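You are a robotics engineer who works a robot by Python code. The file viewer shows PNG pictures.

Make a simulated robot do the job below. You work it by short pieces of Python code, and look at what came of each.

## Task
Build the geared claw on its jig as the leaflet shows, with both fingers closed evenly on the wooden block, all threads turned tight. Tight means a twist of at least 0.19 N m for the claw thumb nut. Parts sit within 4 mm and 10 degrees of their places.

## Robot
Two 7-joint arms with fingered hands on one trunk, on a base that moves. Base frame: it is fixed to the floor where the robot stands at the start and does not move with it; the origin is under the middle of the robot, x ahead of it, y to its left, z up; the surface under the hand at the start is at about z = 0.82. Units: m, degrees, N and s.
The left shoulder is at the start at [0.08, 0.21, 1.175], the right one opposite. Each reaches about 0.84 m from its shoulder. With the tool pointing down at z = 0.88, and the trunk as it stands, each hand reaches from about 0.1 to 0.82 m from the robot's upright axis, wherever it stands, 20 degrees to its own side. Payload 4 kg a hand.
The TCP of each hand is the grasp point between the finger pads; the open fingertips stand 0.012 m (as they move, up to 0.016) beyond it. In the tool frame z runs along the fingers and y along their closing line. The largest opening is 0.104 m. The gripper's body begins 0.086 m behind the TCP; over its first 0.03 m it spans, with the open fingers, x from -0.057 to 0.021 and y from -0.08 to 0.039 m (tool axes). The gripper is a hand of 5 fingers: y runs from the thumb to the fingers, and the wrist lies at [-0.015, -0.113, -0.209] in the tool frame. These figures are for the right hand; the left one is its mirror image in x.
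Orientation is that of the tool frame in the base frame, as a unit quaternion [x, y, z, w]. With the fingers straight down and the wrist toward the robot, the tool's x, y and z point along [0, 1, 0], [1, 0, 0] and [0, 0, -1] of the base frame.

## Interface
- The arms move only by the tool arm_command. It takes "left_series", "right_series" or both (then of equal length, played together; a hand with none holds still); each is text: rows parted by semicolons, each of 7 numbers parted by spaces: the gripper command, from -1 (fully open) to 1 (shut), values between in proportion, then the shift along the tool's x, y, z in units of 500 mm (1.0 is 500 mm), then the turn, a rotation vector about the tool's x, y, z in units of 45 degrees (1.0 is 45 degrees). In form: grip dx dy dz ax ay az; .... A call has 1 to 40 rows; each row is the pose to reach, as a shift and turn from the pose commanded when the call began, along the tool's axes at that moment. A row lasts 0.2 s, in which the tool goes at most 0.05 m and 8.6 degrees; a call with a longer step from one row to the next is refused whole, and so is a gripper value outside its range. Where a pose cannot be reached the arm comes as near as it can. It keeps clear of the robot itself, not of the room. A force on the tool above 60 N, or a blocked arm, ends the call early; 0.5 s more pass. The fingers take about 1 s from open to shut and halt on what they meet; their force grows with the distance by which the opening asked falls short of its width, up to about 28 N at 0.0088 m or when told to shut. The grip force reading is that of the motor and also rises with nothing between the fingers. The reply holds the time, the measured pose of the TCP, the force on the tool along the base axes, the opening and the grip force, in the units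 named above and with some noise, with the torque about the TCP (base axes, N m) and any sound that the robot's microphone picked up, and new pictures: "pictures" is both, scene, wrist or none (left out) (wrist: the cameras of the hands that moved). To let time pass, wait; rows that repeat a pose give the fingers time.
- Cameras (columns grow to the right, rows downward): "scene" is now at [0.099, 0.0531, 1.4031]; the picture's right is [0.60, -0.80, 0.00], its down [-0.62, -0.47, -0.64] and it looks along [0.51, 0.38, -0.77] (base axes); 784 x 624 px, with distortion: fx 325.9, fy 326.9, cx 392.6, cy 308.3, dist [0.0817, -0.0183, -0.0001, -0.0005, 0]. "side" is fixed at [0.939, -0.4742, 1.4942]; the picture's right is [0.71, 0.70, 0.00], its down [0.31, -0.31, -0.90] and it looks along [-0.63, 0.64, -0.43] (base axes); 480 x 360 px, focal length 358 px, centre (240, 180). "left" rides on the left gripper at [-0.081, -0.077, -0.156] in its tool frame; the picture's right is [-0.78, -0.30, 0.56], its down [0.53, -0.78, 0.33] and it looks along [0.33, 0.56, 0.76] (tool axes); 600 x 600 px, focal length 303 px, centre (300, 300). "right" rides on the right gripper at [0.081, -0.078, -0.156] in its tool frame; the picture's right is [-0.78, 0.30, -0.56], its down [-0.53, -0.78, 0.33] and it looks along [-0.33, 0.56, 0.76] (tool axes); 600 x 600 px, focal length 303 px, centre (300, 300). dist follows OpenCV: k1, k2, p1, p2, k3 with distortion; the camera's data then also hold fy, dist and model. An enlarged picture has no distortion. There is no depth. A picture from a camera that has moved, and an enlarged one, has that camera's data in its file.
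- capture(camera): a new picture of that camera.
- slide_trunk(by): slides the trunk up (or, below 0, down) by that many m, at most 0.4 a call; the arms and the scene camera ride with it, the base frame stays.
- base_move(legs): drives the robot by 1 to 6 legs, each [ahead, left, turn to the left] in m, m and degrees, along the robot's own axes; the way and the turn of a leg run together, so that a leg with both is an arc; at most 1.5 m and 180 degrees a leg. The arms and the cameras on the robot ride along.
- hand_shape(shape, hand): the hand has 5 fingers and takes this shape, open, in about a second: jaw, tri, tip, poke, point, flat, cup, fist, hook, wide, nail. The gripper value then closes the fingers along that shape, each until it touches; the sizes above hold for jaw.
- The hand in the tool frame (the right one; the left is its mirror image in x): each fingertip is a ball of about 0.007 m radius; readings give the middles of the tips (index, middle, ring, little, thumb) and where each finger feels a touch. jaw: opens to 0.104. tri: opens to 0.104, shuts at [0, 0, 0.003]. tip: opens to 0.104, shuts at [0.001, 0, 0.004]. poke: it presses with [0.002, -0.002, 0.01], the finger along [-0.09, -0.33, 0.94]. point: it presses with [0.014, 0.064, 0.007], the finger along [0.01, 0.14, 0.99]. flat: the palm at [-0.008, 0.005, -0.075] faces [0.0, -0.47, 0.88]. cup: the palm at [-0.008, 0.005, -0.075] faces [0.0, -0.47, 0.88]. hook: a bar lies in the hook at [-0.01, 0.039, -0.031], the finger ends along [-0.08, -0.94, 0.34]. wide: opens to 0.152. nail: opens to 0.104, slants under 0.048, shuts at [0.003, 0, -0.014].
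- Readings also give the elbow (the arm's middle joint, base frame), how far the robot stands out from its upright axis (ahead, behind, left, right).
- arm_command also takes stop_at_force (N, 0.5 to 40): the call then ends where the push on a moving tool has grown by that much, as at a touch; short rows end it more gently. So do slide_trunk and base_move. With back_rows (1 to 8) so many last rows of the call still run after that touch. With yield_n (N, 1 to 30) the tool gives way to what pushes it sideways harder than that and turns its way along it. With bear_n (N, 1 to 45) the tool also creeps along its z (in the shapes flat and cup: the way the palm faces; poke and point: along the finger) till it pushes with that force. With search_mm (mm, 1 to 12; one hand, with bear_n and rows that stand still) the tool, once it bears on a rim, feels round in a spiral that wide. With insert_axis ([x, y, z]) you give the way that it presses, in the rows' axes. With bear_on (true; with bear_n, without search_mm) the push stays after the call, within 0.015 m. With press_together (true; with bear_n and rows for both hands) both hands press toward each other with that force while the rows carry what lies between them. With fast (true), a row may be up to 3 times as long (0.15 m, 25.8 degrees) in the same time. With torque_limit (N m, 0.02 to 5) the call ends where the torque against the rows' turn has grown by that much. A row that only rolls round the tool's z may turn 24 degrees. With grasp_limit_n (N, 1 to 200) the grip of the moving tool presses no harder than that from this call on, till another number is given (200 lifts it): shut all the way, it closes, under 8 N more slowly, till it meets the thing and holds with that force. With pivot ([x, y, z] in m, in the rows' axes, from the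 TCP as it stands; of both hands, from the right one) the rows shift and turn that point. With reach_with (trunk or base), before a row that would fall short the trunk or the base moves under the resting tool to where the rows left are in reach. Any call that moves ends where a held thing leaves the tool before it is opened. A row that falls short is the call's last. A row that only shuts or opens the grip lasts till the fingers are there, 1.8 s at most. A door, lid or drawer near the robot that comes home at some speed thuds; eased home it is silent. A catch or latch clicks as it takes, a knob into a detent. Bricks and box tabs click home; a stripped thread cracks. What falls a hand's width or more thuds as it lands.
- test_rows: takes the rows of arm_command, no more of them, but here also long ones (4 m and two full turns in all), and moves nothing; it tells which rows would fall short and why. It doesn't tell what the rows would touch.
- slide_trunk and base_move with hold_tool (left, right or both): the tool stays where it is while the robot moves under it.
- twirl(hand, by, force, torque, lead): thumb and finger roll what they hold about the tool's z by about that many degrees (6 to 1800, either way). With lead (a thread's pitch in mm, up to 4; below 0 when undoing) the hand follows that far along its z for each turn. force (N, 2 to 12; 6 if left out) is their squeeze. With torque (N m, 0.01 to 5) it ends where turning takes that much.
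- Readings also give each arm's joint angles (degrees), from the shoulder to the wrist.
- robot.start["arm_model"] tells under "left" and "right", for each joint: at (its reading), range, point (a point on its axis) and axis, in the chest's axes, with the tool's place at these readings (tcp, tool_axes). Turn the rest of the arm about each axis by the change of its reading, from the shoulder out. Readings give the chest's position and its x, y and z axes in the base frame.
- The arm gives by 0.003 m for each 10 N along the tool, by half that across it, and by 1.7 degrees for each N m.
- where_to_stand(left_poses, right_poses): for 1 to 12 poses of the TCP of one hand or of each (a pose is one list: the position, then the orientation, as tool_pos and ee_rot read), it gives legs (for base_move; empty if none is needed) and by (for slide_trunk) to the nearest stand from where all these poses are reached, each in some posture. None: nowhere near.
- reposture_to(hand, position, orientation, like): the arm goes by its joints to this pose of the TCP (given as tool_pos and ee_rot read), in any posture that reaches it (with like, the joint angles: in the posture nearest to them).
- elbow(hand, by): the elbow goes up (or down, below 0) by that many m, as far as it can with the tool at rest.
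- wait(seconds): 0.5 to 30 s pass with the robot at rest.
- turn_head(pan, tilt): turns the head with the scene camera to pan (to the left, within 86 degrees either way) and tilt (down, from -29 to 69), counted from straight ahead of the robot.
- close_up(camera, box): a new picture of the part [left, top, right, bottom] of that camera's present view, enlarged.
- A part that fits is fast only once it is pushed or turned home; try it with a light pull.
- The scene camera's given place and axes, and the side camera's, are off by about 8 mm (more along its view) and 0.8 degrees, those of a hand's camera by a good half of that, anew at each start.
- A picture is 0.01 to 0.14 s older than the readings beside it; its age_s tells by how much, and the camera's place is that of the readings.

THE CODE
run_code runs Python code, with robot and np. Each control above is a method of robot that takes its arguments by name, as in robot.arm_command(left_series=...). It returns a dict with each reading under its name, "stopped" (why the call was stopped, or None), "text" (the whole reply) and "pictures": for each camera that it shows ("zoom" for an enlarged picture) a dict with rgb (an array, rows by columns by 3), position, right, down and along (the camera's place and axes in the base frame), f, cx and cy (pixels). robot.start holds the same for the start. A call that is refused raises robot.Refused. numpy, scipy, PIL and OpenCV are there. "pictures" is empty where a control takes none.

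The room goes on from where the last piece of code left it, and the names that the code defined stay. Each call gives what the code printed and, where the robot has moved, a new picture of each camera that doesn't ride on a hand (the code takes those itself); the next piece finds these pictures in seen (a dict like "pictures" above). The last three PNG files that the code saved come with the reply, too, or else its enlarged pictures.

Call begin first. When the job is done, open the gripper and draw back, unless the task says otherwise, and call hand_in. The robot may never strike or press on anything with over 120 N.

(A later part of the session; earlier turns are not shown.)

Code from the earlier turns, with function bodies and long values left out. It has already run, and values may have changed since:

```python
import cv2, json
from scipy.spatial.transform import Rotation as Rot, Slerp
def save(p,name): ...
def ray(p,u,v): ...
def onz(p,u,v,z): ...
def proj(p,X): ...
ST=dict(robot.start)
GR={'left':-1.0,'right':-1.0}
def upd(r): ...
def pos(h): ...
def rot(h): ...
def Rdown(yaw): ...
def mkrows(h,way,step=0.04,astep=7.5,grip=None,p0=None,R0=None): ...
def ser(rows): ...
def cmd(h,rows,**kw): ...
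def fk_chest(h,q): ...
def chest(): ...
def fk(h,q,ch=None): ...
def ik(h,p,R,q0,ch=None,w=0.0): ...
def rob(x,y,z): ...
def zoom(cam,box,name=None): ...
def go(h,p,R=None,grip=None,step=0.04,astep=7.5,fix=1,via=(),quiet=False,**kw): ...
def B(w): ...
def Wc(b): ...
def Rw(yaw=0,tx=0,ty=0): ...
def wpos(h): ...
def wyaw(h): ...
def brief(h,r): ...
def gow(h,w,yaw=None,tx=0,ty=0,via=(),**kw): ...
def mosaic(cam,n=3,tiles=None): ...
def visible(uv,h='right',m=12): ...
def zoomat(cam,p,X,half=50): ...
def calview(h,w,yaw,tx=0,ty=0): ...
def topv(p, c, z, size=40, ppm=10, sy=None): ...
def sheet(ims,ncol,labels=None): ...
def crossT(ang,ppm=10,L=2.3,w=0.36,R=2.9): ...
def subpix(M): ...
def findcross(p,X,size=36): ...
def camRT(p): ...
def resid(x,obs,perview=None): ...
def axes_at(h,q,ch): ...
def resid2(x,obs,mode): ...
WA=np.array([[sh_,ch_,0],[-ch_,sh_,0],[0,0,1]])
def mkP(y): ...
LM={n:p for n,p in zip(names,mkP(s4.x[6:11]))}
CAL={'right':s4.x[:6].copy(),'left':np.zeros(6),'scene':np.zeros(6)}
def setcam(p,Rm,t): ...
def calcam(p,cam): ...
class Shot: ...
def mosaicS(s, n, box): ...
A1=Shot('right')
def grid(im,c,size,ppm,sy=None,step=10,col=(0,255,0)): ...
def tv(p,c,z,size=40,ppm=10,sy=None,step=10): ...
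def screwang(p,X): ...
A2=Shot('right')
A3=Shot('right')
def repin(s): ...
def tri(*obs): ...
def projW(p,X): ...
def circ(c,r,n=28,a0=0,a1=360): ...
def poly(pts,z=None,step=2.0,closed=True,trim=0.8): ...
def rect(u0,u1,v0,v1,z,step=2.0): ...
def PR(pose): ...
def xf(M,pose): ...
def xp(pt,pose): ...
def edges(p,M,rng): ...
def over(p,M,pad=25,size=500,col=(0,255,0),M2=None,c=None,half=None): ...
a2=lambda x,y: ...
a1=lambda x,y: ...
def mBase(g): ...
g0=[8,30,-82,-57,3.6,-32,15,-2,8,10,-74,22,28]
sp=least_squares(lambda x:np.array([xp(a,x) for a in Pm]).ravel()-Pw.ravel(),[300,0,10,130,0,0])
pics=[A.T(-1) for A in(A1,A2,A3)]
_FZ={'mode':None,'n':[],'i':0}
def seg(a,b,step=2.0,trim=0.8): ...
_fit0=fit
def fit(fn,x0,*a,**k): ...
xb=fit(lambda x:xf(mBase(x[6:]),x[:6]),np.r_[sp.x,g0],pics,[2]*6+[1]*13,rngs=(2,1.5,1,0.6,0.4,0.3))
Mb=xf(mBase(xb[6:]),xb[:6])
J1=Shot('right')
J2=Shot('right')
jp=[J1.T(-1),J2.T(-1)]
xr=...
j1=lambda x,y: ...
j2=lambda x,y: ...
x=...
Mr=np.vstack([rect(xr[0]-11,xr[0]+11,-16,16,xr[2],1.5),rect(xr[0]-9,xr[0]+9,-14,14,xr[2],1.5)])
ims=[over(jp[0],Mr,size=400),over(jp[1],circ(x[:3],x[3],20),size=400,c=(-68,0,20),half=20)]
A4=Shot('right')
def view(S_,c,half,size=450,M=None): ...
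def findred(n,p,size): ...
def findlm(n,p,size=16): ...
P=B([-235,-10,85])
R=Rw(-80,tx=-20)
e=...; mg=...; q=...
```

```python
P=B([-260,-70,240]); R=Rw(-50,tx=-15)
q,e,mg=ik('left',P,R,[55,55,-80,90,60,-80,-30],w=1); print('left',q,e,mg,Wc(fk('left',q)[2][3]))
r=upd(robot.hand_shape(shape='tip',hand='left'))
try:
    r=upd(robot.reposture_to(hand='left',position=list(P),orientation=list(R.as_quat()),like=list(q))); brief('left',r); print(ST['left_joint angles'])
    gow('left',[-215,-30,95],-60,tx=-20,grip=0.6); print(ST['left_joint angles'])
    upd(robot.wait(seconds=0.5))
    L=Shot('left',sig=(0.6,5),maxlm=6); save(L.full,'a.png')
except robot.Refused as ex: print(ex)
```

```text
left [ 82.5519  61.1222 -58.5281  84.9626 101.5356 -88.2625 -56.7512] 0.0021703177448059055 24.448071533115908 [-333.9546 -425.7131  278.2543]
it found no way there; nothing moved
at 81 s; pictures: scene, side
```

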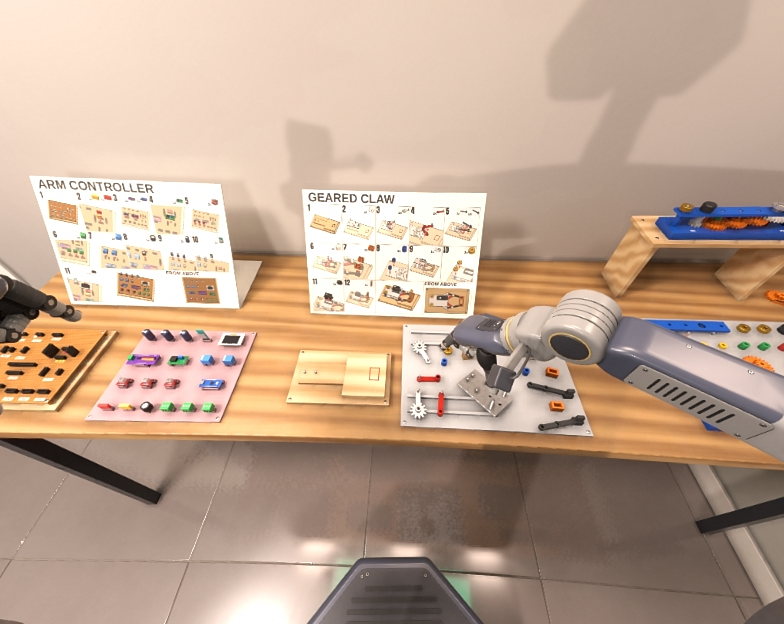

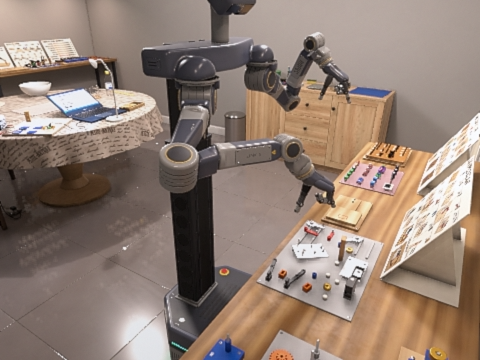

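```python
def repo(h,w,R,like,wt=0.3):
    q,e,mg=ik(h,B(w),R,like,w=wt); print('plan',q.round(0),'%.2f %.0f'%(e,mg))
    try:
        r=upd(robot.reposture_to(hand=h,position=list(B(w)),orientation=list(R.as_quat()),like=list(q))); brief(h,r); print(ST[h+'_joint angles']); return True
    except robot.Refused as ex: print(ex); return False
def repoq(h,q):
    p,R,_=fk(h,q); print('to',Wc(p).round(0))
    try:
        r=upd(robot.reposture_to(hand=h,position=list(p),orientation=list(Rot.from_matrix(R).as_quat()),like=list(map(float,q)))); brief(h,r); print(ST[h+'_joint angles']); return True
    except robot.Refused as ex: print(ex); return False
print(wpos('left'),ST['left_joint angles'])
for q in([-80,-30,100,110,40,-100,15],[-40,-5,40,110,10,-95,10],[20,15,-25,110,20,-95,0],[70,50,-55,100,70,-90,-30]):
    p,R,pts=fk('left',q); print(q,Wc(p).round(0),(WA.T@R)[:,2].round(2),Wc(pts[3]).round(0))
```

```text
[-255.1033 -174.1821  343.4   ] [-96.1, -66.7, 146.1, 120.7, 78.0, -114.2, 15.2]
[-80, -30, 100, 110, 40, -100, 15] [-207. -184.   68.] [ 0.32 -0.35 -0.88] [-215. -481.  171.]
[-40, -5, 40, 110, 10, -95, 10] [ -52. -173.    4.] [ 0.2  -0.43 -0.88] [ -90. -470.  134.]
[20, 15, -25, 110, 20, -95, 0] [-11. -69. 103.] [ 0.14 -0.17 -0.97] [-107. -377.  137.]
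[70, 50, -55, 100, 70, -90, -30] [-190.  -49.  199.] [ 0.01  0.03 -1.  ] [-293. -379.  231.]
at 81 s; pictures: none, as the robot has not moved
```

```python
QS=[[-70,-25,85,130,30,-65,15],[-10,0,5,130,10,-50,5],[50,30,-45,120,35,-70,-10]]
for q in QS:
    p,R,pts=fk('left',q); print(q,Wc(p).round(0),(WA.T@R)[:,2].round(2),Wc(pts[3]).round(0),Wc(pts[5]).round(0))
ok=all(Wc(fk('left',q)[0])[2]>170 and Wc(fk('left',q)[0])[1]<20 for q in QS)
if ok:
    for q in QS:
        if not repoq('left',q): break
    else: repo('left',[-260,-70,240],Rw(-50,tx=-15),[80,60,-58,85,100,-88,-56])
```

```text
[-70, -25, 85, 130, 30, -65, 15] [-150.  -72.  193.] [ 0.15  0.38 -0.91] [-186. -497.  161.] [-174. -257.  342.]
[-10, 0, 5, 130, 10, -50, 5] [ -8. -12. 270.] [ 0.25  0.66 -0.71] [ -77. -449.  132.] [ -69. -232.  340.]
[50, 30, -45, 120, 35, -70, -10] [-78.  19. 275.] [ 0.06  0.52 -0.85] [-194. -357.  165.] [-143. -174.  398.]
to [-150.  -72.  193.]
left t=84 W [-149.   -73.   193.1] yaw 12.2 z [ 0.149  0.376 -0.915] F [0.3 0.2 0.2] T [0.03 0.01 0.  ] open 0.1038 gf 0.0 | stop: None
[-75.1, -46.5, 78.6, 130.5, 28.3, -54.7, 37.4]
to [ -9. -14. 272.]
it found no way there; nothing moved
at 84 s; pictures: scene, side
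```

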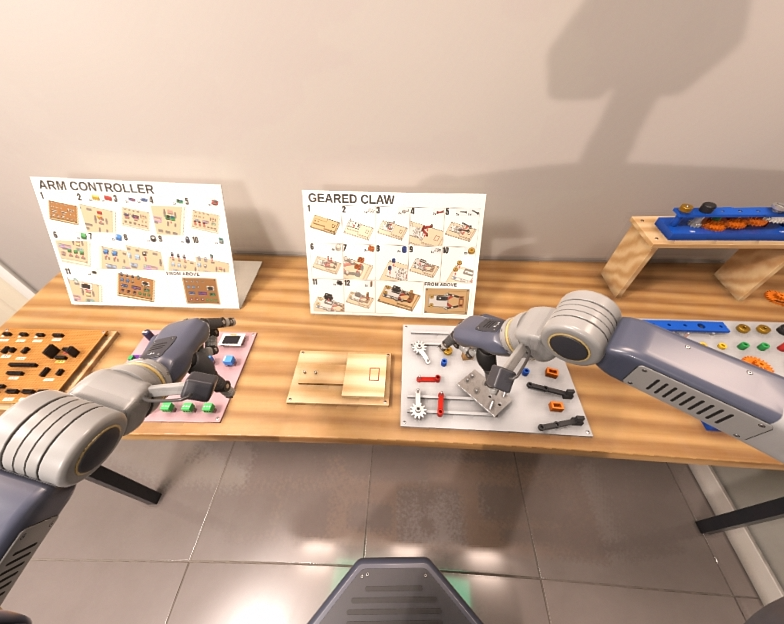

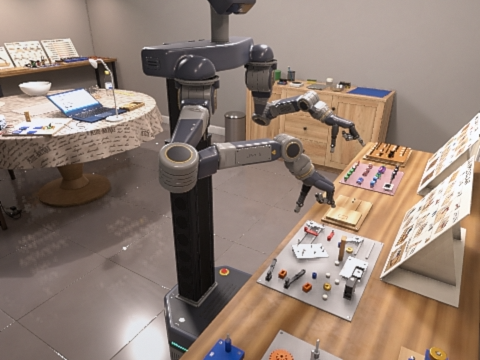

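```python
def tr(h,w,R):
    return robot.test_rows(**{h+'_series':ser(mkrows(h,[(B(w),R)]))})['text']
print(tr('left',[-215,-30,95],Rw(-60,tx=-20)))
print(tr('left',[-190,-50,95],Rw(-45,tx=-25)))
for w,R in(([-215,-30,95],Rw(-60,tx=-20)),([-190,-50,95],Rw(-45,tx=-25))):
    q,e,mg=ik('left',B(w),R,ST['left_joint angles'],w=1); print(q.round(0),e,mg,Wc(fk('left',q)[2][3]).round(0),Wc(fk('left',q)[2][5]).round(0))
```

```text
every row is in reach
left fingertips at the last pose, as now bent (base frame): [[0.382, 0.777, 0.935], [0.338, 0.838, 0.96], [0.345, 0.853, 0.966], [0.351, 0.863, 0.971], [0.307, 0.858, 0.894]]
every row is in reach
left fingertips at the last pose, as now bent (base frame): [[0.376, 0.76, 0.94], [0.316, 0.808, 0.958], [0.319, 0.825, 0.964], [0.321, 0.837, 0.968], [0.286, 0.816, 0.89]]
[-105.  -53.  106.   67.  107.  -77.  -83.] 0.013958438004956712 1.9699405970060866 [-313. -400.  250.] [-377. -106.  253.]
[-88. -43.  97.  85. 101. -63. -73.] 0.028993156372767278 19.226724374428727 [-278. -469.  214.] [-336. -175.  237.]
at 84 s; pictures: scene, side
```

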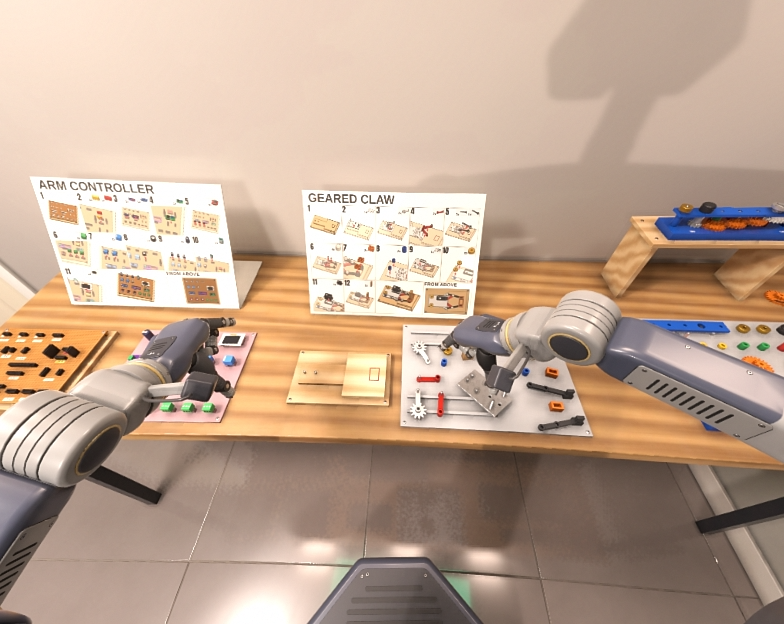

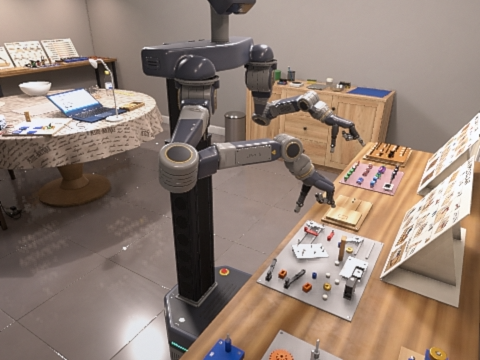

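```python
gow('left',[-205,-55,95],-45,tx=-25,grip=0.8); print(ST['left_joint angles'])
upd(robot.wait(seconds=0.5))
L=Shot('left',sig=(0.6,5),maxlm=7,lms=['jTL','jBL','jBR','rTL','rBR','mTL','mBL','mBR']); save(L.full,'a.png')
def absorb(s):
    Rm,t=camRT(s.raw); CAL[s.cam]=np.r_[np.degrees(Rot.from_matrix(Rm.T@s.R).as_rotvec()),Rm.T@(s.t-t)*1000]; print(CAL[s.cam])
absorb(L); print(Wc(L.t))
Hd=Shot('scene',sig=(0.8,8),maxlm=6,lms=['jTL','jBL','jBR','rTL','rBR','mTL','mBL','mBR']); absorb(Hd)
```

```text
left t=86 W [-204.5  -56.5   94.7] yaw -44.8 z [ 0.298  0.3   -0.906] F [-0.4  0.7  0.3] T [-0.02 -0.01 -0.03] open 0.0097 gf 0.1 | stop: None
[-85.3, -51.5, 89.3, 85.0, 110.9, -58.5, -76.0]
  pin left ['jBL', 'jTL', 'jBR', 'rTL', 'rBR', 'mBL', 'mTL'] rot [ 0.05 -0.87 -0.29] d [ 3.39  2.04 -1.05] res 0.06
[ 0.7072  0.1692 -0.5681  0.4167  0.342   2.938 ]
[-244.1773 -208.0457  200.6804]
  pin scene ['mBL', 'jBR', 'rBR', 'jBL', 'rTL', 'mBR'] rot [-0.23  0.34 -0.6 ] d [  2.5   11.72 -14.17] res 0.02
[-0.2074  0.1338  0.6797  3.1091  0.853  18.2734]
at 87 s; pictures: scene, side, a.png
```

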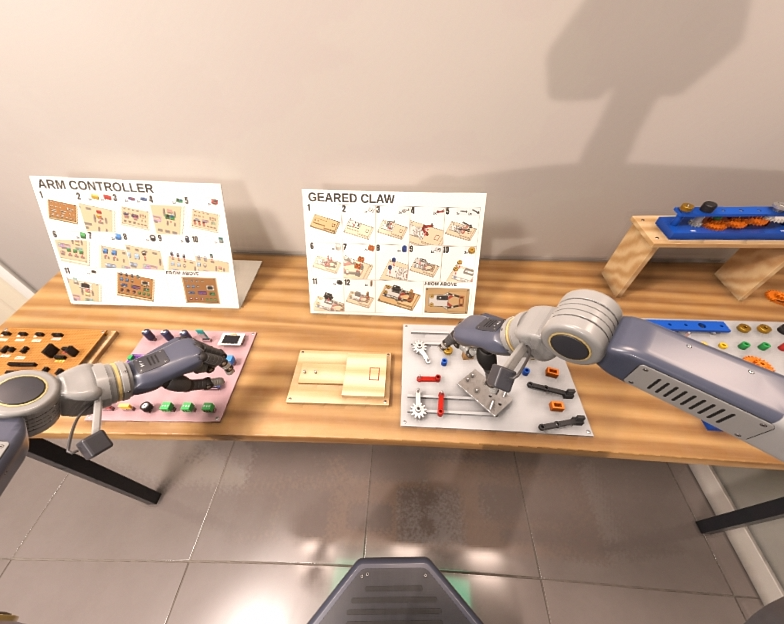

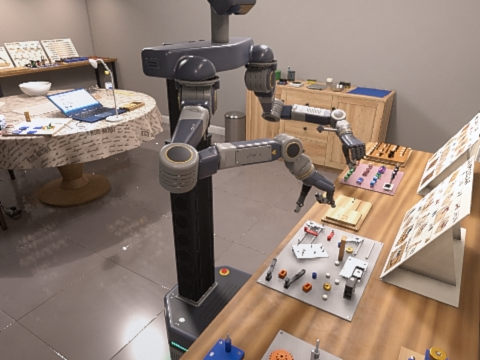

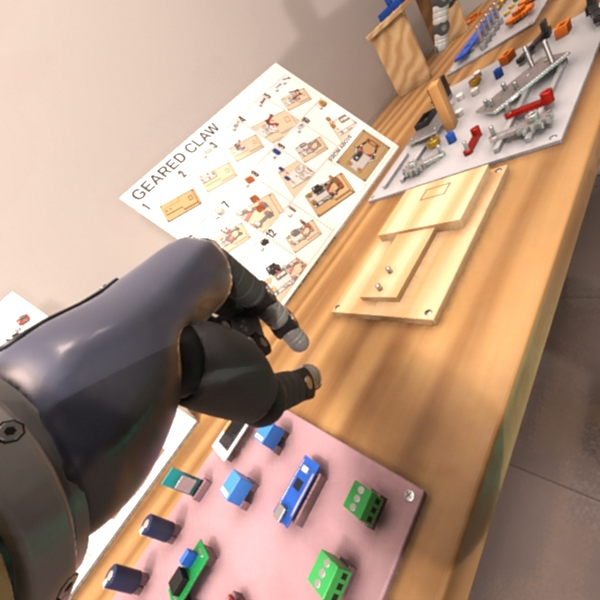

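```python
def virt(p,c,half,size=500):
    # upright virtual camera at the picture's place, looking at W point c
    t=np.array(p['position']); d=B(c)-t; D=np.linalg.norm(d); d/=D
    r=np.cross(d,[0,0,1.]); r/=np.linalg.norm(r); dn=np.cross(d,r); f=size/2/(half/1000/D)
    Kv=np.array([[f,0,size/2-0.5],[0,f,size/2-0.5],[0,0,1]]); K=np.array([[p['f'],0,p['cx']-0.5],[0,p['f'],p['cy']-0.5],[0,0,1]])
    H=K@np.array([p['right'],p['down'],p['along']])@np.c_[r,dn,d]@np.linalg.inv(Kv)
    return dict(rgb=cv2.warpPerspective(p['rgb'],H,(size,size),flags=cv2.INTER_CUBIC|cv2.WARP_INVERSE_MAP),position=t,right=r,down=dn,along=d,f=f,cx=size/2,cy=size/2)
def draw(p,*Ms,cols=((0,255,0),(255,0,255),(0,200,255),(255,255,0))):
    im=p['rgb'].copy()
    for M,cl in zip(Ms,cols):
        if M is None or not len(M): continue
        for a in projW(p,np.array(M)[:,:3])[0]-0.5:
            if np.abs(a).max()<5000: cv2.circle(im,(int(a[0]*16),int(a[1]*16)),14,cl,-1,cv2.LINE_AA,4)
    return im
def vw(p,c,half,*Ms,size=500): return draw(virt(p,c,half,size),*Ms)
def ball(p,c,r=7,n=40):
    d=np.array(c)-Wc(p['position']); d/=np.linalg.norm(d); a=np.cross(d,[0,0,1.]); a/=np.linalg.norm(a); b=np.cross(d,a)
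    t=np.linspace(0,2*np.pi,n,endpoint=False)[:,None]; return np.c_[c+r*(np.cos(t)*a+np.sin(t)*b),-np.sin(t)*a+np.cos(t)*b]
def tips(s,idx=(0,4)):
    p,R=s.tool(); return [p+R@np.array(ST[s.cam+'_fingertips'][i])*1000 for i in idx]
def g4(w): return float(np.clip(1-2*w/104,-1,1))
def grip(h,g,n=1,**kw):
    r=cmd(h,[[g,0,0,0,0,0,0]]*n,**kw); return r
def zt(s,c,half):
    # a tile that covers +-half mm about W point c
    D=np.linalg.norm(B(c)-s.t)*1000; uv=proj(s.full,B(c)); k=1+((uv[0]-s.raw['cx'])**2+(uv[1]-s.raw['cy'])**2)/s.raw['f']**2
    return s.tile(c,int(np.clip(np.ceil(half/D*s.raw['f']*k),50,250)))
gow('right',[40,0,60],0,via=[(120,-20,110),(40,0,100)],grip=g4(14)); upd(robot.wait(seconds=0.5))
print(ST['right_fingertips'],ST['right_opening'])
Rr=Shot('right',maxlm=3); L=Shot('left',maxlm=3); T=tips(Rr); print(Rr.tool()[0],T)
c=np.mean(T,0)+[0,0,10]
pr=zt(Rr,c,40); pl=zt(L,c,40)
save(sheet([vw(p,c,38,ball(p,T[0]),ball(p,T[1]),size=600) for p in(pr,pl)],2),'a.png')
```

```text
right t=90 W [42.  -0.8 60.6] yaw 0.3 z [ 0.003  0.005 -1.   ] F [ 0.  -0.3  0.9] T [ 0.02 -0.01 -0.02] open 0.0145 gf 0.0 | stop: None
[[0.0012, 0.0142, 0.0039], [-0.0087, -0.0047, -0.0466], [-0.0254, -0.0074, -0.0547], [-0.0358, -0.009, -0.0625], [0.0, -0.0147, 0.0039]] 0.0145
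  pin right ['rTL', 'jTL', 'mBL'] rot [ 0.02 -0.06  0.03] d [-0.71  0.66  0.37] res 0.02
  pin left ['jBL', 'jTL', 'rBL'] rot [-0.02  0.07  0.13] d [ 0.61  0.21 -0.67] res 0.01
[41.0476 -0.5119 60.8681] [array([39.7684, 13.7054, 57.0576]), array([ 41.1513, -15.1858,  56.8723])]
at 91 s; pictures: scene, side, a.png
```

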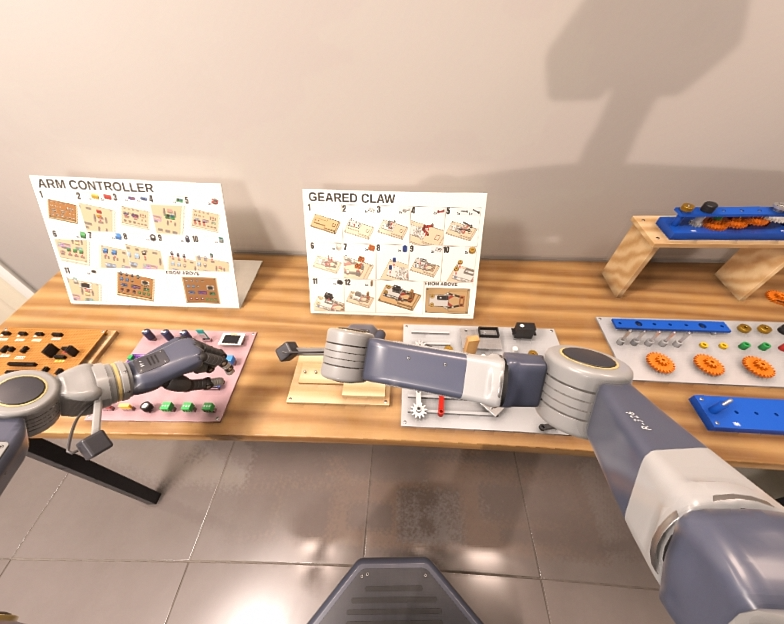

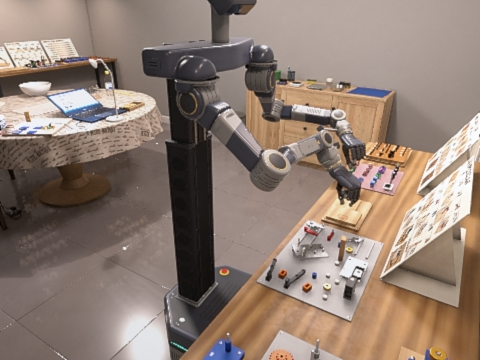

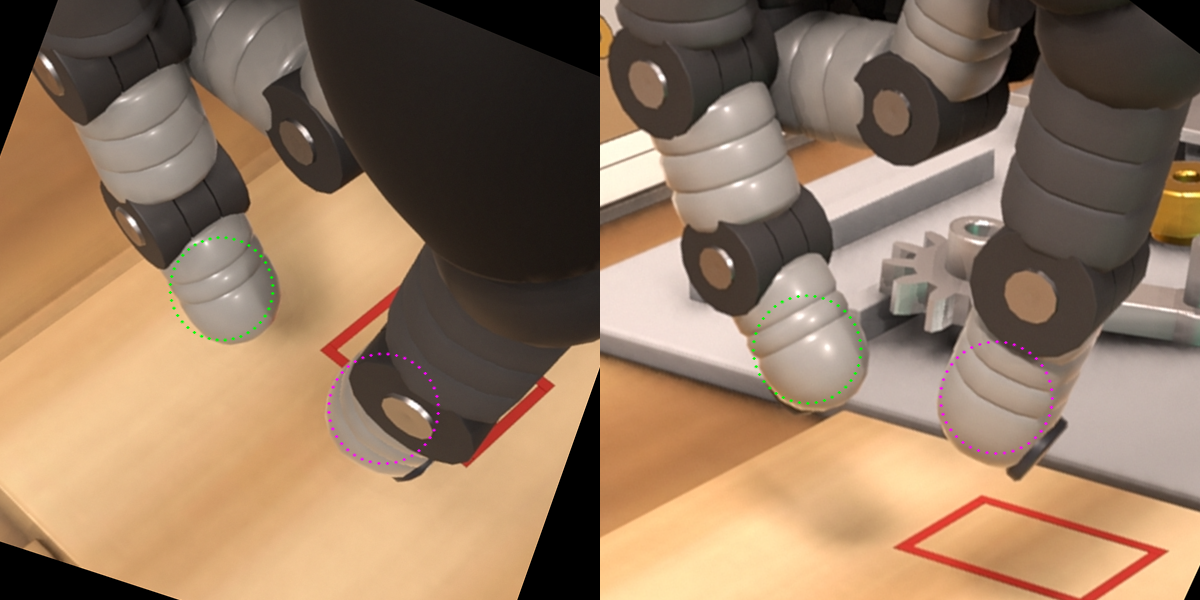

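```python
def FW(h,r=None):
    k=h+'_mean force'
    return np.array((r[k] if r is not None and k in r else ST[h+'_force']))@WA
def rel(h,d,n=None,dyaw=0,g=None,step=0.02,R=None,**kw):
    # shift by d (W mm) from the commanded pose, in n rows
    d=np.array(d,float); Rb=Rot.from_euler('z',dyaw,degrees=True)*rot(h) if R is None else R
    if n is not None: step=max(np.linalg.norm(d)/1000/n*1.0001,1e-9)
    rows=mkrows(h,[(pos(h)+WA@d/1000,Rb)],step=step,grip=g)
    hold=kw.pop('hold',0); rows+= [rows[-1]]*hold
    return cmd(h,rows,**kw)
gow('right',[40,0,36],0)
for i in range(14):
    r=rel('right',[0,0,-0.6],hold=3); F=FW('right',r); print(wpos('right').round(2),F.round(1),[k for k in r if 'touch' in k])
    if F[2]>2.5: break
print(r['text'])
Rr=Shot('right',maxlm=3); print(Rr.tool()[0],tips(Rr))
r=rel('right',[0,0,15]); brief('right',r)
save(np.zeros((8,8,3),np.uint8),'a.png')
```

```text
right t=92 W [42.3  0.6 36.3] yaw -0.3 z [-0.004  0.005 -1.   ] F [ 0.2 -0.4  0.6] T [ 0.04 -0.01  0.01] open 0.0145 gf 0.0 | stop: None
[41.44 -0.79 35.5 ] [-0.1  0.3 -0.2] []
[39.58  0.07 37.2 ] [ 0.1  0.3 -0.1] []
[41.79  0.26 35.3 ] [ 0.1 -0.3  0. ] []
[41.11  0.42 34.7 ] [-0.2  0.1  0.2] []
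[41.38 -0.16 33.8 ] [ 0.2  0.2 -0. ] []
[41.22 -0.84 34.  ] [ 0.   0.4 -0.3] []
[41.12 -0.81 34.1 ] [-0.1  0.2  0.2] []
[42.93 -0.12 32.  ] [0.  0.3 0.7] ['right_touch']
[42.93 -0.12 32.  ] [-0.1 -0.1  0.5] ['right_touch']
[41.58 -0.2  32.7 ] [ 0.7 -0.4  3.4] ['right_touch']
clock: 100.8
left_tool_pos: [0.3215, 0.7999, 0.9161]
left_ee_rot: [0.851, 0.479, 0.105, 0.19]
left_force: [1.3, -0.1, 0.3]
left_mean force: [0.44, -0.18, -0.15]
left_ft_torque: [0.0, -0.02, -0.01]
left_opening: 0.0111
left_grasp_force: 0.2
left_shape: tip
left_fingertips: [[-0.0003, 0.0117, 0.0042], [0.0091, -0.0039, -0.0465], [0.0247, -0.0071, -0.0547], [0.0359, -0.0081, -0.0619], [-0.0002, -0.0126, 0.0033]]
left_joint angles: [-85.3, -51.3, 89.2, 84.9, 110.8, -58.5, -76.2]
left_elbow: [-0.1134, 0.7981, 1.0683]
right_tool_pos: [0.4328, 0.5737, 0.8547]
right_ee_rot: [0.62, 0.785, 0.002, 0.0]
right_force: [-0.8, -0.8, 3.1]
right_mean force: [-0.19, -0.72, 3.38]
right_ft_torque: [0.0, 0.03, 0.0]
right_opening: 0.0159
right_grasp_force: 0.1
right_shape: tip
right_fingertips: [[0.0012, 0.0142, 0.0039], [-0.0087, -0.0047, -0.0466], [-0.0254, -0.0074, -0.0547], [-0.0358, -0.009, -0.0625], [-0.0011, -0.015, 0.0026]]
right_touch: [-, -, -, -, [0.0032, -0.0179, 0.0115]]
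right_joint angles: [1.4, 54.9, -86.8, 76.0, 17.9, -78.4, 84.2]
right_elbow: [0.3484, 0.2325, 1.0843]
right joints allow a turn about the tool's z of: [90.0, -140.0]
trunk travel left (down, up): [-0.629, 0.211]
robot x, y, heading: [-0.0253, 0.367, 16.5]
stands out: [0.544, 0.27, 0.531, 0.293]
chest position: [-0.0263, 0.3672, 1.2542]
chest axes: [[0.9588, 0.2842, -0.0018], [-0.2842, 0.9588, -0.0012], [0.0014, 0.0016, 1.0]]
head pan, tilt: [0.0, 48.0]
  pin right ['jBR', 'jTL', 'mBL'] rot [0.01 0.01 0.06] d [ 0.72 -0.27  0.55] res 0.01
[42.2964 -0.4747 33.2523] [array([41.1119, 13.7414, 29.4069]), array([ 43.3584, -15.4675,  30.5953])]
right t=102 W [39.8 -0.8 46.4] yaw -0.1 z [-0.002  0.003 -1.   ] F [ 0.6  0.9 -0.1] T [0.02 0.03 0.  ] open 0.0153 gf 0.0 | stop: None
at 102 s; pictures: scene, side, a.png
```

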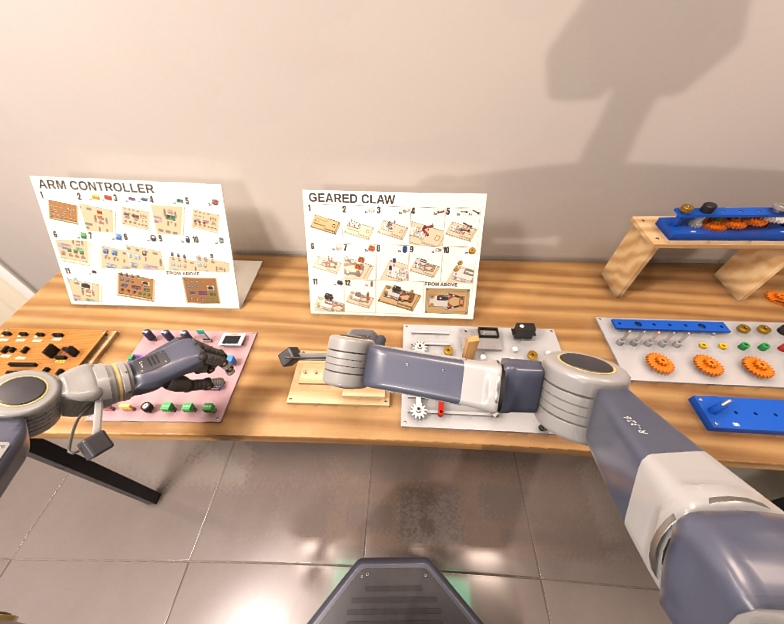

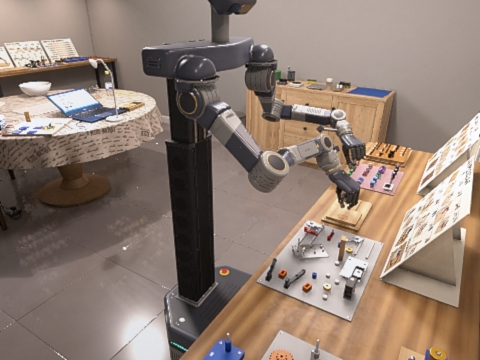

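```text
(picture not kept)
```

```python
r=rel('right',[0,0,-12.5],hold=2); print(FW('right',r),r.get('right_touch'))
for i in range(8):
    r=rel('right',[0,0,-0.5],hold=3); F=FW('right',r); print(wpos('right').round(2),F.round(1),r.get('right_touch'))
    if r.get('right_touch'): break
Rr=Shot('right',maxlm=3); L=Shot('left',maxlm=3); T=tips(Rr); print(Rr.tool()[0],T,ST['right_fingertips'])
c=np.mean(T,0)
pr=zt(Rr,c,30); pl=zt(L,c,30)
foot=[circ((t[0],t[1],19.1),2,12) for t in T]
save(sheet([vw(p,c,28,ball(p,T[0]),ball(p,T[1]),np.vstack(foot),size=700) for p in(pr,pl)],2),'a.png')
r=rel('right',[0,0,15]); brief('right',r)
```

```text
[-0.1299  0.1443 -0.35  ] None
[42.18  0.16 33.6 ] [0.1 0.3 0. ] None
[42.18  0.16 33.6 ] [-0.2  0.1  0. ] None
[41.94 -0.4  32.6 ] [-0.1  0.1  0.1] None
[40.22 -0.7  32.4 ] [ 0.5 -0.3  1.8] [[0.0027, 0.0154, 0.0126], None, None, None, [0.0033, -0.0189, 0.0128]]
  pin right ['jBR', 'jTL', 'mBL'] rot [0.01 0.02 0.02] d [ 0.69 -1.31  0.65] res 0.01
  pin left ['jBL', 'jTL', 'jBR'] rot [-0.02  0.05  0.13] d [ 0.61  0.19 -0.7 ] res 0.01
[40.9145 -2.0123 33.0494] [array([40.0318, 12.5137, 28.6305]), array([ 41.365 , -16.8917,  28.9678])] [[0.0009, 0.0145, 0.0045], [-0.0098, -0.0029, -0.0469], [-0.025, -0.0069, -0.0554], [-0.0362, -0.0078, -0.0621], [-0.0005, -0.0149, 0.004]]
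right t=107 W [40.3 -2.  47.3] yaw -0.1 z [-0.004  0.005 -1.   ] F [ 0.3 -0.5 -0.8] T [ 0.01 -0.01  0.05] open 0.0175 gf 0.0 | stop: None
at 107 s; pictures: scene, side, a.png
```

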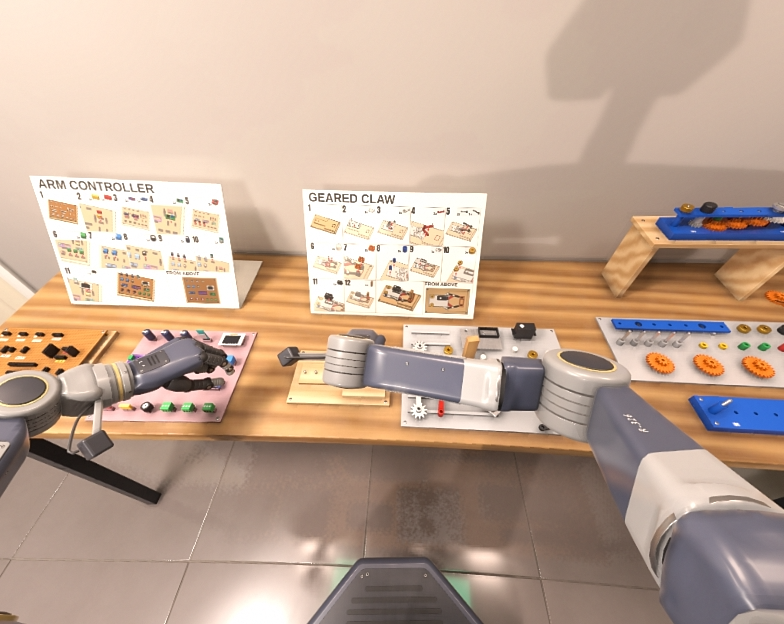

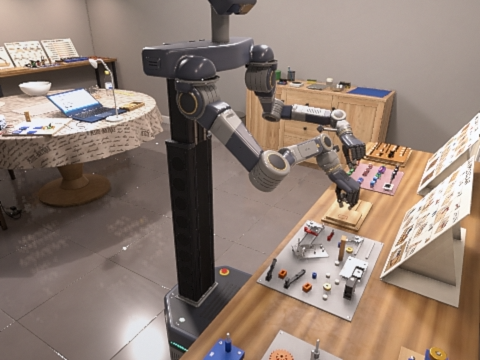

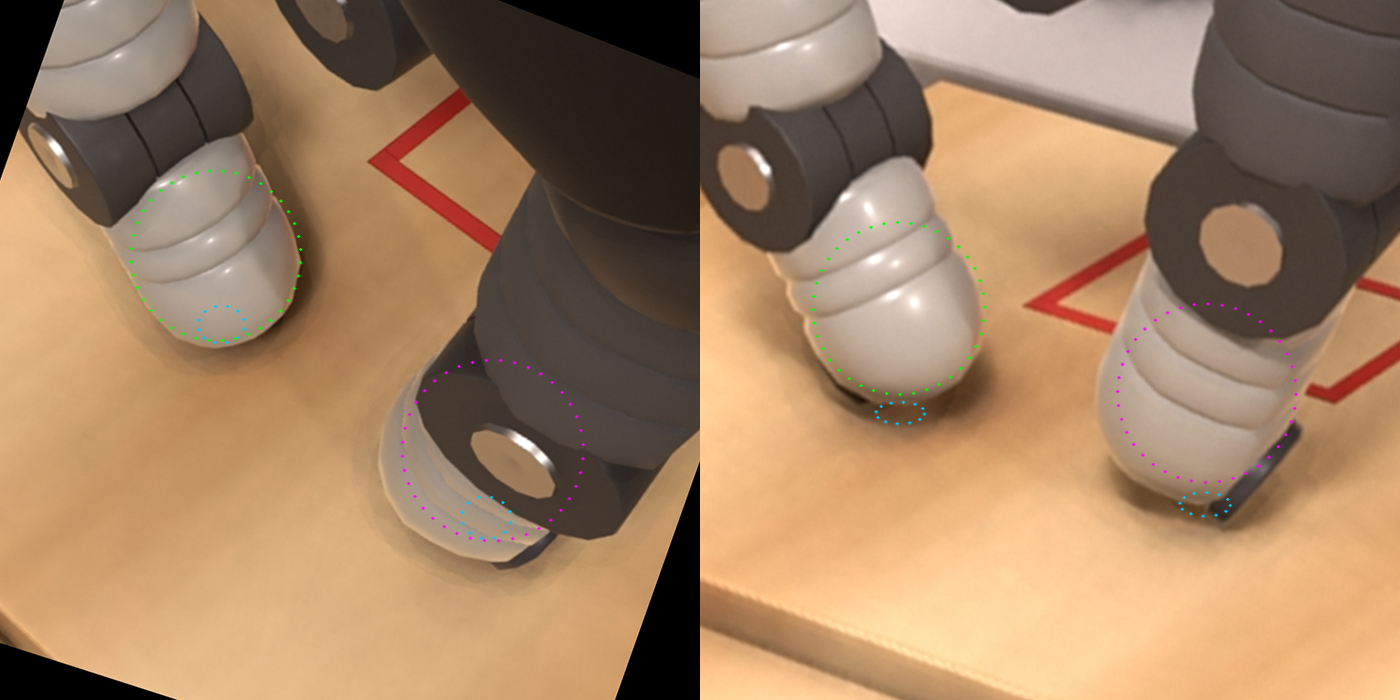

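```python
def meas(h='right',lms=None,maxlm=3,**k):
    s=Shot(h,lms=lms,maxlm=maxlm,verbose=False,**k); p,R=s.tool()
    s.p,s.Rt=p,R; s.yaw=np.degrees(np.arctan2(-R[0,1],R[1,1])); return s
lm3=['jBR','jTL','mBL']
s=meas(lms=lm3); p0=s.p; print(p0.round(2))
for d,hold in(([0,0,0],2),([0,0,0],0),([1,0,0],2),([0,1,0],2),([-1,-1,0],2),([0,0,-5],2),([0,0,5],2),([0.3,0,0],2),([0,0,20],2),([0,0,-20],2),([0,0,0],6)):
    r=rel('right',d,hold=hold); s=meas(lms=lm3); print(d,hold,'moved',(s.p-p0).round(2),'at',s.p.round(2),'read',wpos('right').round(1),'yaw %.2f'%s.yaw,s.Rt[:2,2].round(4),len(s.ob)); p0=s.p
save(np.zeros((8,8,3),np.uint8),'a.png')
```

```text
[40.9  -1.63 47.68]
[0, 0, 0] 2 moved [-0.11  0.13 -0.1 ] at [40.79 -1.5  47.58] read [40.3 -1.8 47.2] yaw -0.13 [-0.0033  0.0045] 3
[0, 0, 0] 0 moved [ 0.01 -0.    0.07] at [40.79 -1.51 47.64] read [40.3 -1.8 47.2] yaw -0.12 [-0.0033  0.0045] 3
[1, 0, 0] 2 moved [ 0.98  0.96 -0.11] at [41.77 -0.55 47.54] read [41.7 -1.1 47. ] yaw -0.13 [-0.0024  0.0058] 3
[0, 1, 0] 2 moved [-0.26 -1.53 -0.13] at [41.51 -2.08 47.41] read [42.4 -0.7 47.3] yaw -0.13 [-0.0032  0.0044] 3
[-1, -1, 0] 2 moved [-1.04  2.1  -0.85] at [40.48  0.02 46.56] read [40.4 -0.4 46.8] yaw -0.12 [-0.0019  0.0063] 3
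[0, 0, -5] 2 moved [ 1.36 -0.37 -4.47] at [41.84 -0.35 42.09] read [40.8  0.4 42.1] yaw -0.13 [-0.0029  0.0049] 3
[0, 0, 5] 2 moved [-0.74 -0.54  4.09] at [41.1  -0.89 46.19] read [41.1 -1.5 45.9] yaw -0.13 [-0.0025  0.0056] 3
[0.3, 0, 0] 2 moved [ 0.67  0.73 -0.04] at [41.77 -0.16 46.14] read [41.6 -0.2 46.3] yaw -0.13 [-0.0029  0.0053] 3
[0, 0, 20] 2 moved [ 1.2  -1.25 22.36] at [42.97 -1.41 68.5 ] read [42.7 -1.5 67.7] yaw -0.13 [-0.0035  0.0047] 2
[0, 0, -20] 2 moved [ -2.4    1.31 -21.75] at [40.57 -0.1  46.75] read [41.3 -0.6 47.2] yaw -0.11 [-0.0024  0.006 ] 3
[0, 0, 0] 6 moved [ 0.   -0.07  0.19] at [40.57 -0.17 46.94] read [41.4 -0.7 47.4] yaw -0.13 [-0.0026  0.0058] 3
at 115 s; pictures: scene, side, a.png
```

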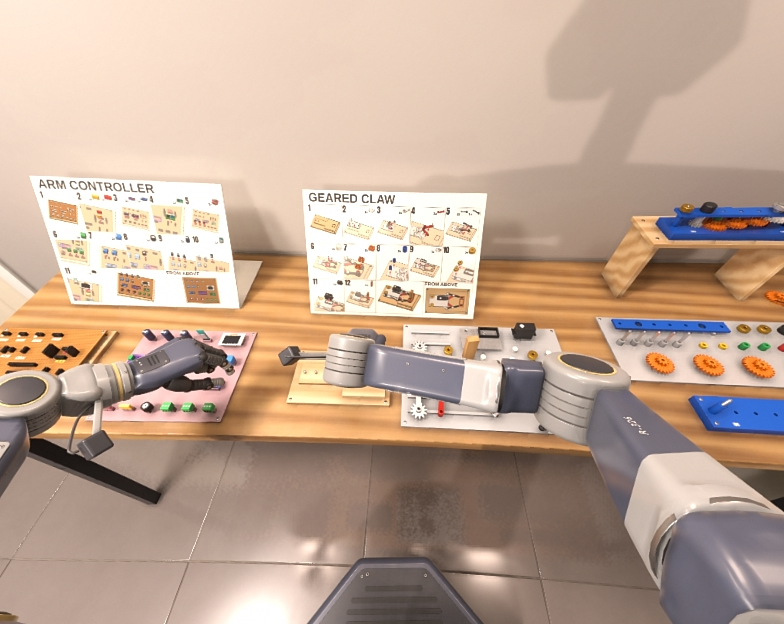

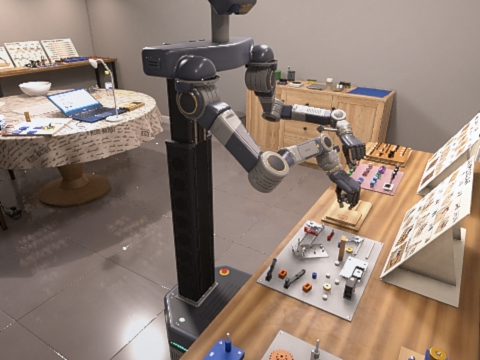

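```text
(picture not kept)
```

```python
def rep(tag):
    global p0,s
    s=meas(lms=lm3); print(tag,'moved',(s.p-p0).round(2),'at',s.p.round(2),'read',wpos('right').round(1),'yaw %.2f'%s.yaw,s.Rt[:2,2].round(4),len(s.ob)); p0=s.p
for d in([0.02,0,0],[0.1,0,0],[0,0.1,0],[0,0.2,0]):
    r=rel('right',d,hold=2); rep(str(d))
grip('right',g4(24),3); rep('grip')
r=upd(robot.slide_trunk(by=0.005)); rep('trunk+5')
r=upd(robot.slide_trunk(by=-0.005)); rep('trunk-5')
r=grip('right',g4(24),2,bear_n=1.5); brief('right',r); rep('bear 2 rows')
r=grip('right',g4(24),2,bear_n=1.5); brief('right',r); print(r['text'][-300:]); rep('bear 2 rows')
save(np.zeros((8,8,3),np.uint8),'a.png')
```

```text
[0.02, 0, 0] moved [ 0.02  0.08 -0.02] at [40.59 -0.09 46.93] read [41.4 -0.7 47.4] yaw -0.13 [-0.0025  0.0058] 3
[0.1, 0, 0] moved [ 0.   -0.    0.01] at [40.59 -0.09 46.94] read [41.4 -0.7 47.4] yaw -0.13 [-0.0025  0.0058] 3
[0, 0.1, 0] moved [ 0. -0. -0.] at [40.59 -0.09 46.94] read [41.4 -0.7 47.4] yaw -0.13 [-0.0026  0.0058] 3
[0, 0.2, 0] moved [ 0.    0.01 -0.  ] at [40.59 -0.09 46.93] read [41.4 -0.7 47.4] yaw -0.13 [-0.0025  0.0058] 3
grip moved [ 0.   -0.01 -0.01] at [40.59 -0.1  46.93] read [41.4 -0.7 47.4] yaw -0.13 [-0.0025  0.0058] 3
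trunk+5 moved [1.99 1.2  4.17] at [42.58  1.1  51.1 ] read [42.3  0.2 50.9] yaw -0.13 [-0.003   0.0048] 3
trunk-5 moved [-1.88 -0.78 -3.91] at [40.7   0.32 47.19] read [41.2  0.2 46.6] yaw -0.12 [-0.0033  0.0048] 3
right t=122 W [42.3  0.1 46.1] yaw -0.1 z [-0.004  0.005 -1.   ] F [ 0.3 -0.6 -0.8] T [-0.01  0.02  0.01] open 0.0212 gf 0.1 | stop: None
bear 2 rows moved [ 1.32 -0.28 -0.13] at [42.02  0.03 47.05] read [42.3  0.1 46.1] yaw -0.13 [-0.0038  0.004 ] 3
right t=122 W [41.8  0.2 43.7] yaw -0.1 z [-0.004  0.005 -1.   ] F [-0.1 -0.5  0.4] T [-0.02  0.   -0.01] open 0.0212 gf 0.1 | stop: None
, -150.0]
trunk travel left (down, up): [-0.629, 0.211]
robot x, y, heading: [-0.0253, 0.367, 16.5]
stands out: [0.546, 0.27, 0.531, 0.294]
chest position: [-0.0267, 0.3672, 1.2538]
chest axes: [[0.9587, 0.2843, -0.0022], [-0.2843, 0.9587, -0.0013], [0.0018, 0.0019, 1.0]]
head pan, tilt: [0.0, 48.0]
bear 2 rows moved [ 0.02 -0.1  -2.62] at [42.04 -0.07 44.43] read [41.8  0.2 43.7] yaw -0.13 [-0.0027  0.0054] 3
at 122 s; pictures: scene, side, a.png
```

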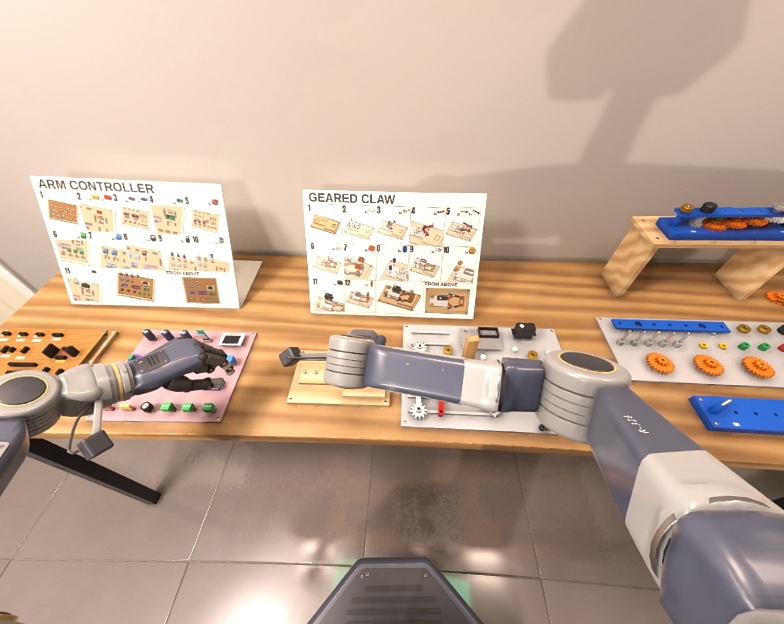

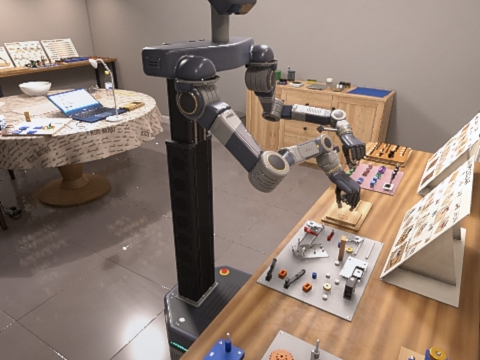

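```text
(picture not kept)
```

```python
lm3=['jBR','jTL']
rel('right',[0,0,6],hold=2); rep('up')
for k in range(3):
    rel('right',[3,0,0],hold=2); rep('+3'); print('    ',ST['right_joint angles'])
    rel('right',[-3,0,0],hold=2); rep('-3'); print('    ',ST['right_joint angles'])
for k in range(5):
    rel('right',[0,0,-2],n=8,hold=2); rep('slow -2z')
for k in range(4):
    rel('right',[0,0.2,0],hold=1); rep('+0.2v')
save(np.zeros((8,8,3),np.uint8),'a.png')
```

```text
up moved [-0.19 -0.76  5.95] at [41.85 -0.83 50.38] read [40.8 -0.6 49.9] yaw -0.16 [-0.0022  0.0038] 2
+3 moved [2.81 0.56 1.69] at [44.66 -0.26 52.07] read [44.9  0.7 50.8] yaw -0.10 [-0.0039  0.0051] 2
     [2.3, 56.3, -86.0, 78.7, 19.1, -81.0, 83.4]
-3 moved [-2.92 -0.97 -1.51] at [41.74 -1.24 50.56] read [41.6 -1.2 50.6] yaw -0.10 [-0.0048  0.0036] 2
     [1.7, 56.4, -85.8, 78.3, 19.2, -81.1, 83.5]
+3 moved [ 3.55  1.   -1.17] at [45.29 -0.23 49.39] read [44.3  0.1 50.6] yaw -0.14 [-0.0029  0.0037] 2
     [2.3, 56.3, -85.9, 78.8, 19.1, -81.0, 83.3]
-3 moved [-4.01 -1.39  2.69] at [41.28 -1.63 52.08] read [40.9 -1.5 51. ] yaw -0.14 [-0.0029  0.0037] 2
     [1.8, 56.4, -85.7, 78.5, 19.1, -81.2, 83.4]
+3 moved [ 5.08  0.44 -2.29] at [46.35 -1.19 49.79] read [45.5 -1.5 50.4] yaw -0.14 [-0.0024  0.0044] 2
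     [2.5, 56.1, -85.9, 79.0, 18.9, -81.1, 83.2]
-3 moved [-6.18 -1.05  1.08] at [40.17 -2.24 50.87] read [40.  -1.9 50.6] yaw -0.14 [-0.0022  0.0054] 2
     [1.8, 56.2, -85.6, 78.5, 19.0, -81.2, 83.3]
slow -2z moved [ 3.08  1.98 -2.07] at [43.25 -0.25 48.8 ] read [42.4 -0.5 48.6] yaw -0.10 [-0.0044  0.0046] 2
slow -2z moved [-2.28 -1.29 -3.49] at [40.97 -1.54 45.3 ] read [39.9 -0.3 45.5] yaw -0.15 [-0.0012  0.006 ] 2
slow -2z moved [ 0.95  1.61 -1.92] at [41.93  0.07 43.38] read [41.6  0.9 44. ] yaw -0.15 [-0.0024  0.0045] 2
slow -2z moved [-0.05  1.2  -1.06] at [41.87  1.27 42.32] read [41.2  0.4 41.5] yaw -0.11 [-0.0035  0.005 ] 2
slow -2z moved [-0.33 -2.57 -3.5 ] at [41.55 -1.3  38.82] read [41.5  0.1 39.1] yaw -0.14 [-0.0032  0.0036] 2
+0.2v moved [-0.1   0.02  0.14] at [41.45 -1.28 38.96] read [41.4  0.2 39.2] yaw -0.14 [-0.0032  0.0036] 2
+0.2v moved [-1.41  3.16  2.53] at [40.04  1.88 41.49] read [39.7  1.  40.2] yaw -0.16 [-0.0026  0.0034] 2
+0.2v moved [ 0.01  0.12 -0.06] at [40.05  2.01 41.43] read [39.7  1.1 40.2] yaw -0.15 [-0.0026  0.0036] 2
+0.2v moved [ 0.01 -0.03  0.06] at [40.06  1.98 41.49] read [39.7  1.1 40.2] yaw -0.15 [-0.0026  0.0034] 2
at 140 s; pictures: scene, side, a.png
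```

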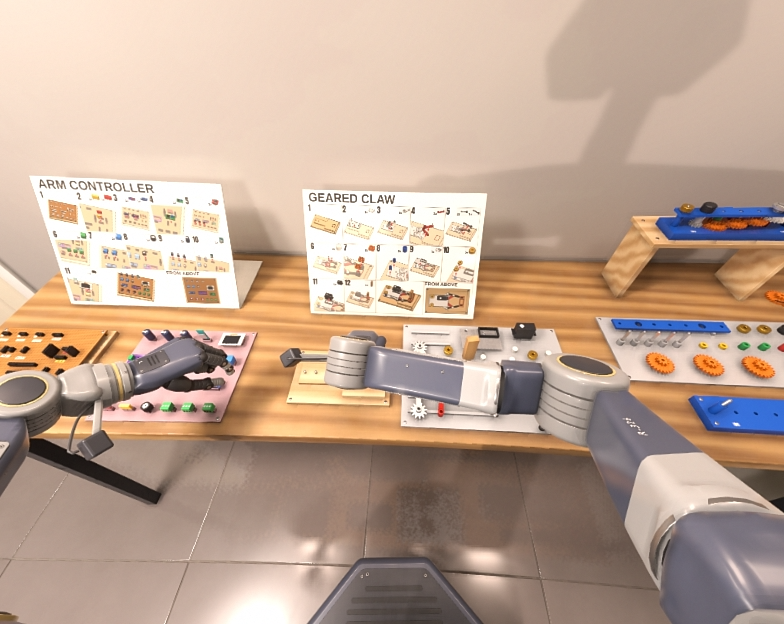

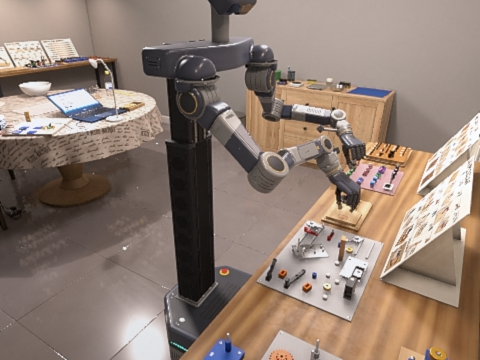

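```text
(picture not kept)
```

```python
lm3=['jBR','jTL','jBL']
rel('right',[0,0,30],hold=2); rep('up')
for k in range(4):
    r=grip('right',GR['right'],2,bear_n=1.5); rep('bear 2 rows')
for k in range(3):
    r=rel('right',[1,0,0],bear_n=1); rep('bear +1u')
for k in range(2):
    r=rel('right',[0,0,-2],yield_n=5,hold=1); rep('yield -2z')
for k in range(2):
    r=rel('right',[0,0,-2],stop_at_force=3,hold=1); rep('stop -2z')
save(np.zeros((8,8,3),np.uint8),'a.png')
```

```text
up moved [ 4.16 -1.68 29.86] at [44.21  0.3  71.35] read [43.5 -0.3 71.2] yaw -0.19 [-0.0041  0.0036] 1
bear 2 rows moved [-2.11 -0.13 -1.95] at [42.1   0.16 69.4 ] read [41.8  0.  69.4] yaw -0.12 [-0.0031  0.0057] 1
bear 2 rows moved [ 0.26 -2.54 -0.11] at [42.36 -2.38 69.28] read [42.7 -0.6 67.8] yaw -0.11 [-0.0039  0.0048] 2
bear 2 rows moved [ 0.6   3.89 -2.18] at [42.96  1.52 67.11] read [42.4  0.6 66.7] yaw -0.18 [-0.0033  0.0025] 1
bear 2 rows moved [-0.77 -2.45 -1.41] at [42.19 -0.94 65.69] read [41.9 -0.9 65.8] yaw -0.19 [-0.0039  0.0063] 1
bear +1u moved [ 1.09  2.03 -0.34] at [43.29  1.09 65.35] read [42.9 -0.2 64.6] yaw -0.28 [-0.0034  0.0037] 1
bear +1u moved [ 1.01 -0.52 -1.51] at [44.29  0.57 63.84] read [44.4  0.1 63.5] yaw -0.09 [-0.0036  0.0047] 1
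bear +1u moved [ 1.64 -0.74  0.03] at [45.94 -0.16 63.87] read [45.2 -0.7 63.8] yaw -0.05 [-0.0035  0.0044] 1
yield -2z moved [-0.    0.44 -1.51] at [45.93  0.28 62.37] read [45.5 -0.  62.3] yaw -0.14 [-0.0033  0.0065] 1
yield -2z moved [ 1.89  1.04 -1.3 ] at [47.82  1.31 61.06] read [47.   0.4 60.7] yaw -0.17 [-0.0041  0.0044] 1
stop -2z moved [-3.98 -2.72 -4.46] at [43.84 -1.41 56.61] read [43.5 -0.5 57.5] yaw -0.11 [-0.0028  0.0065] 2
stop -2z moved [ 0.36  2.17 -0.91] at [44.2   0.76 55.7 ] read [44.7  0.3 55.2] yaw -0.15 [-0.0017  0.0048] 1
at 148 s; pictures: scene, side, a.png
```

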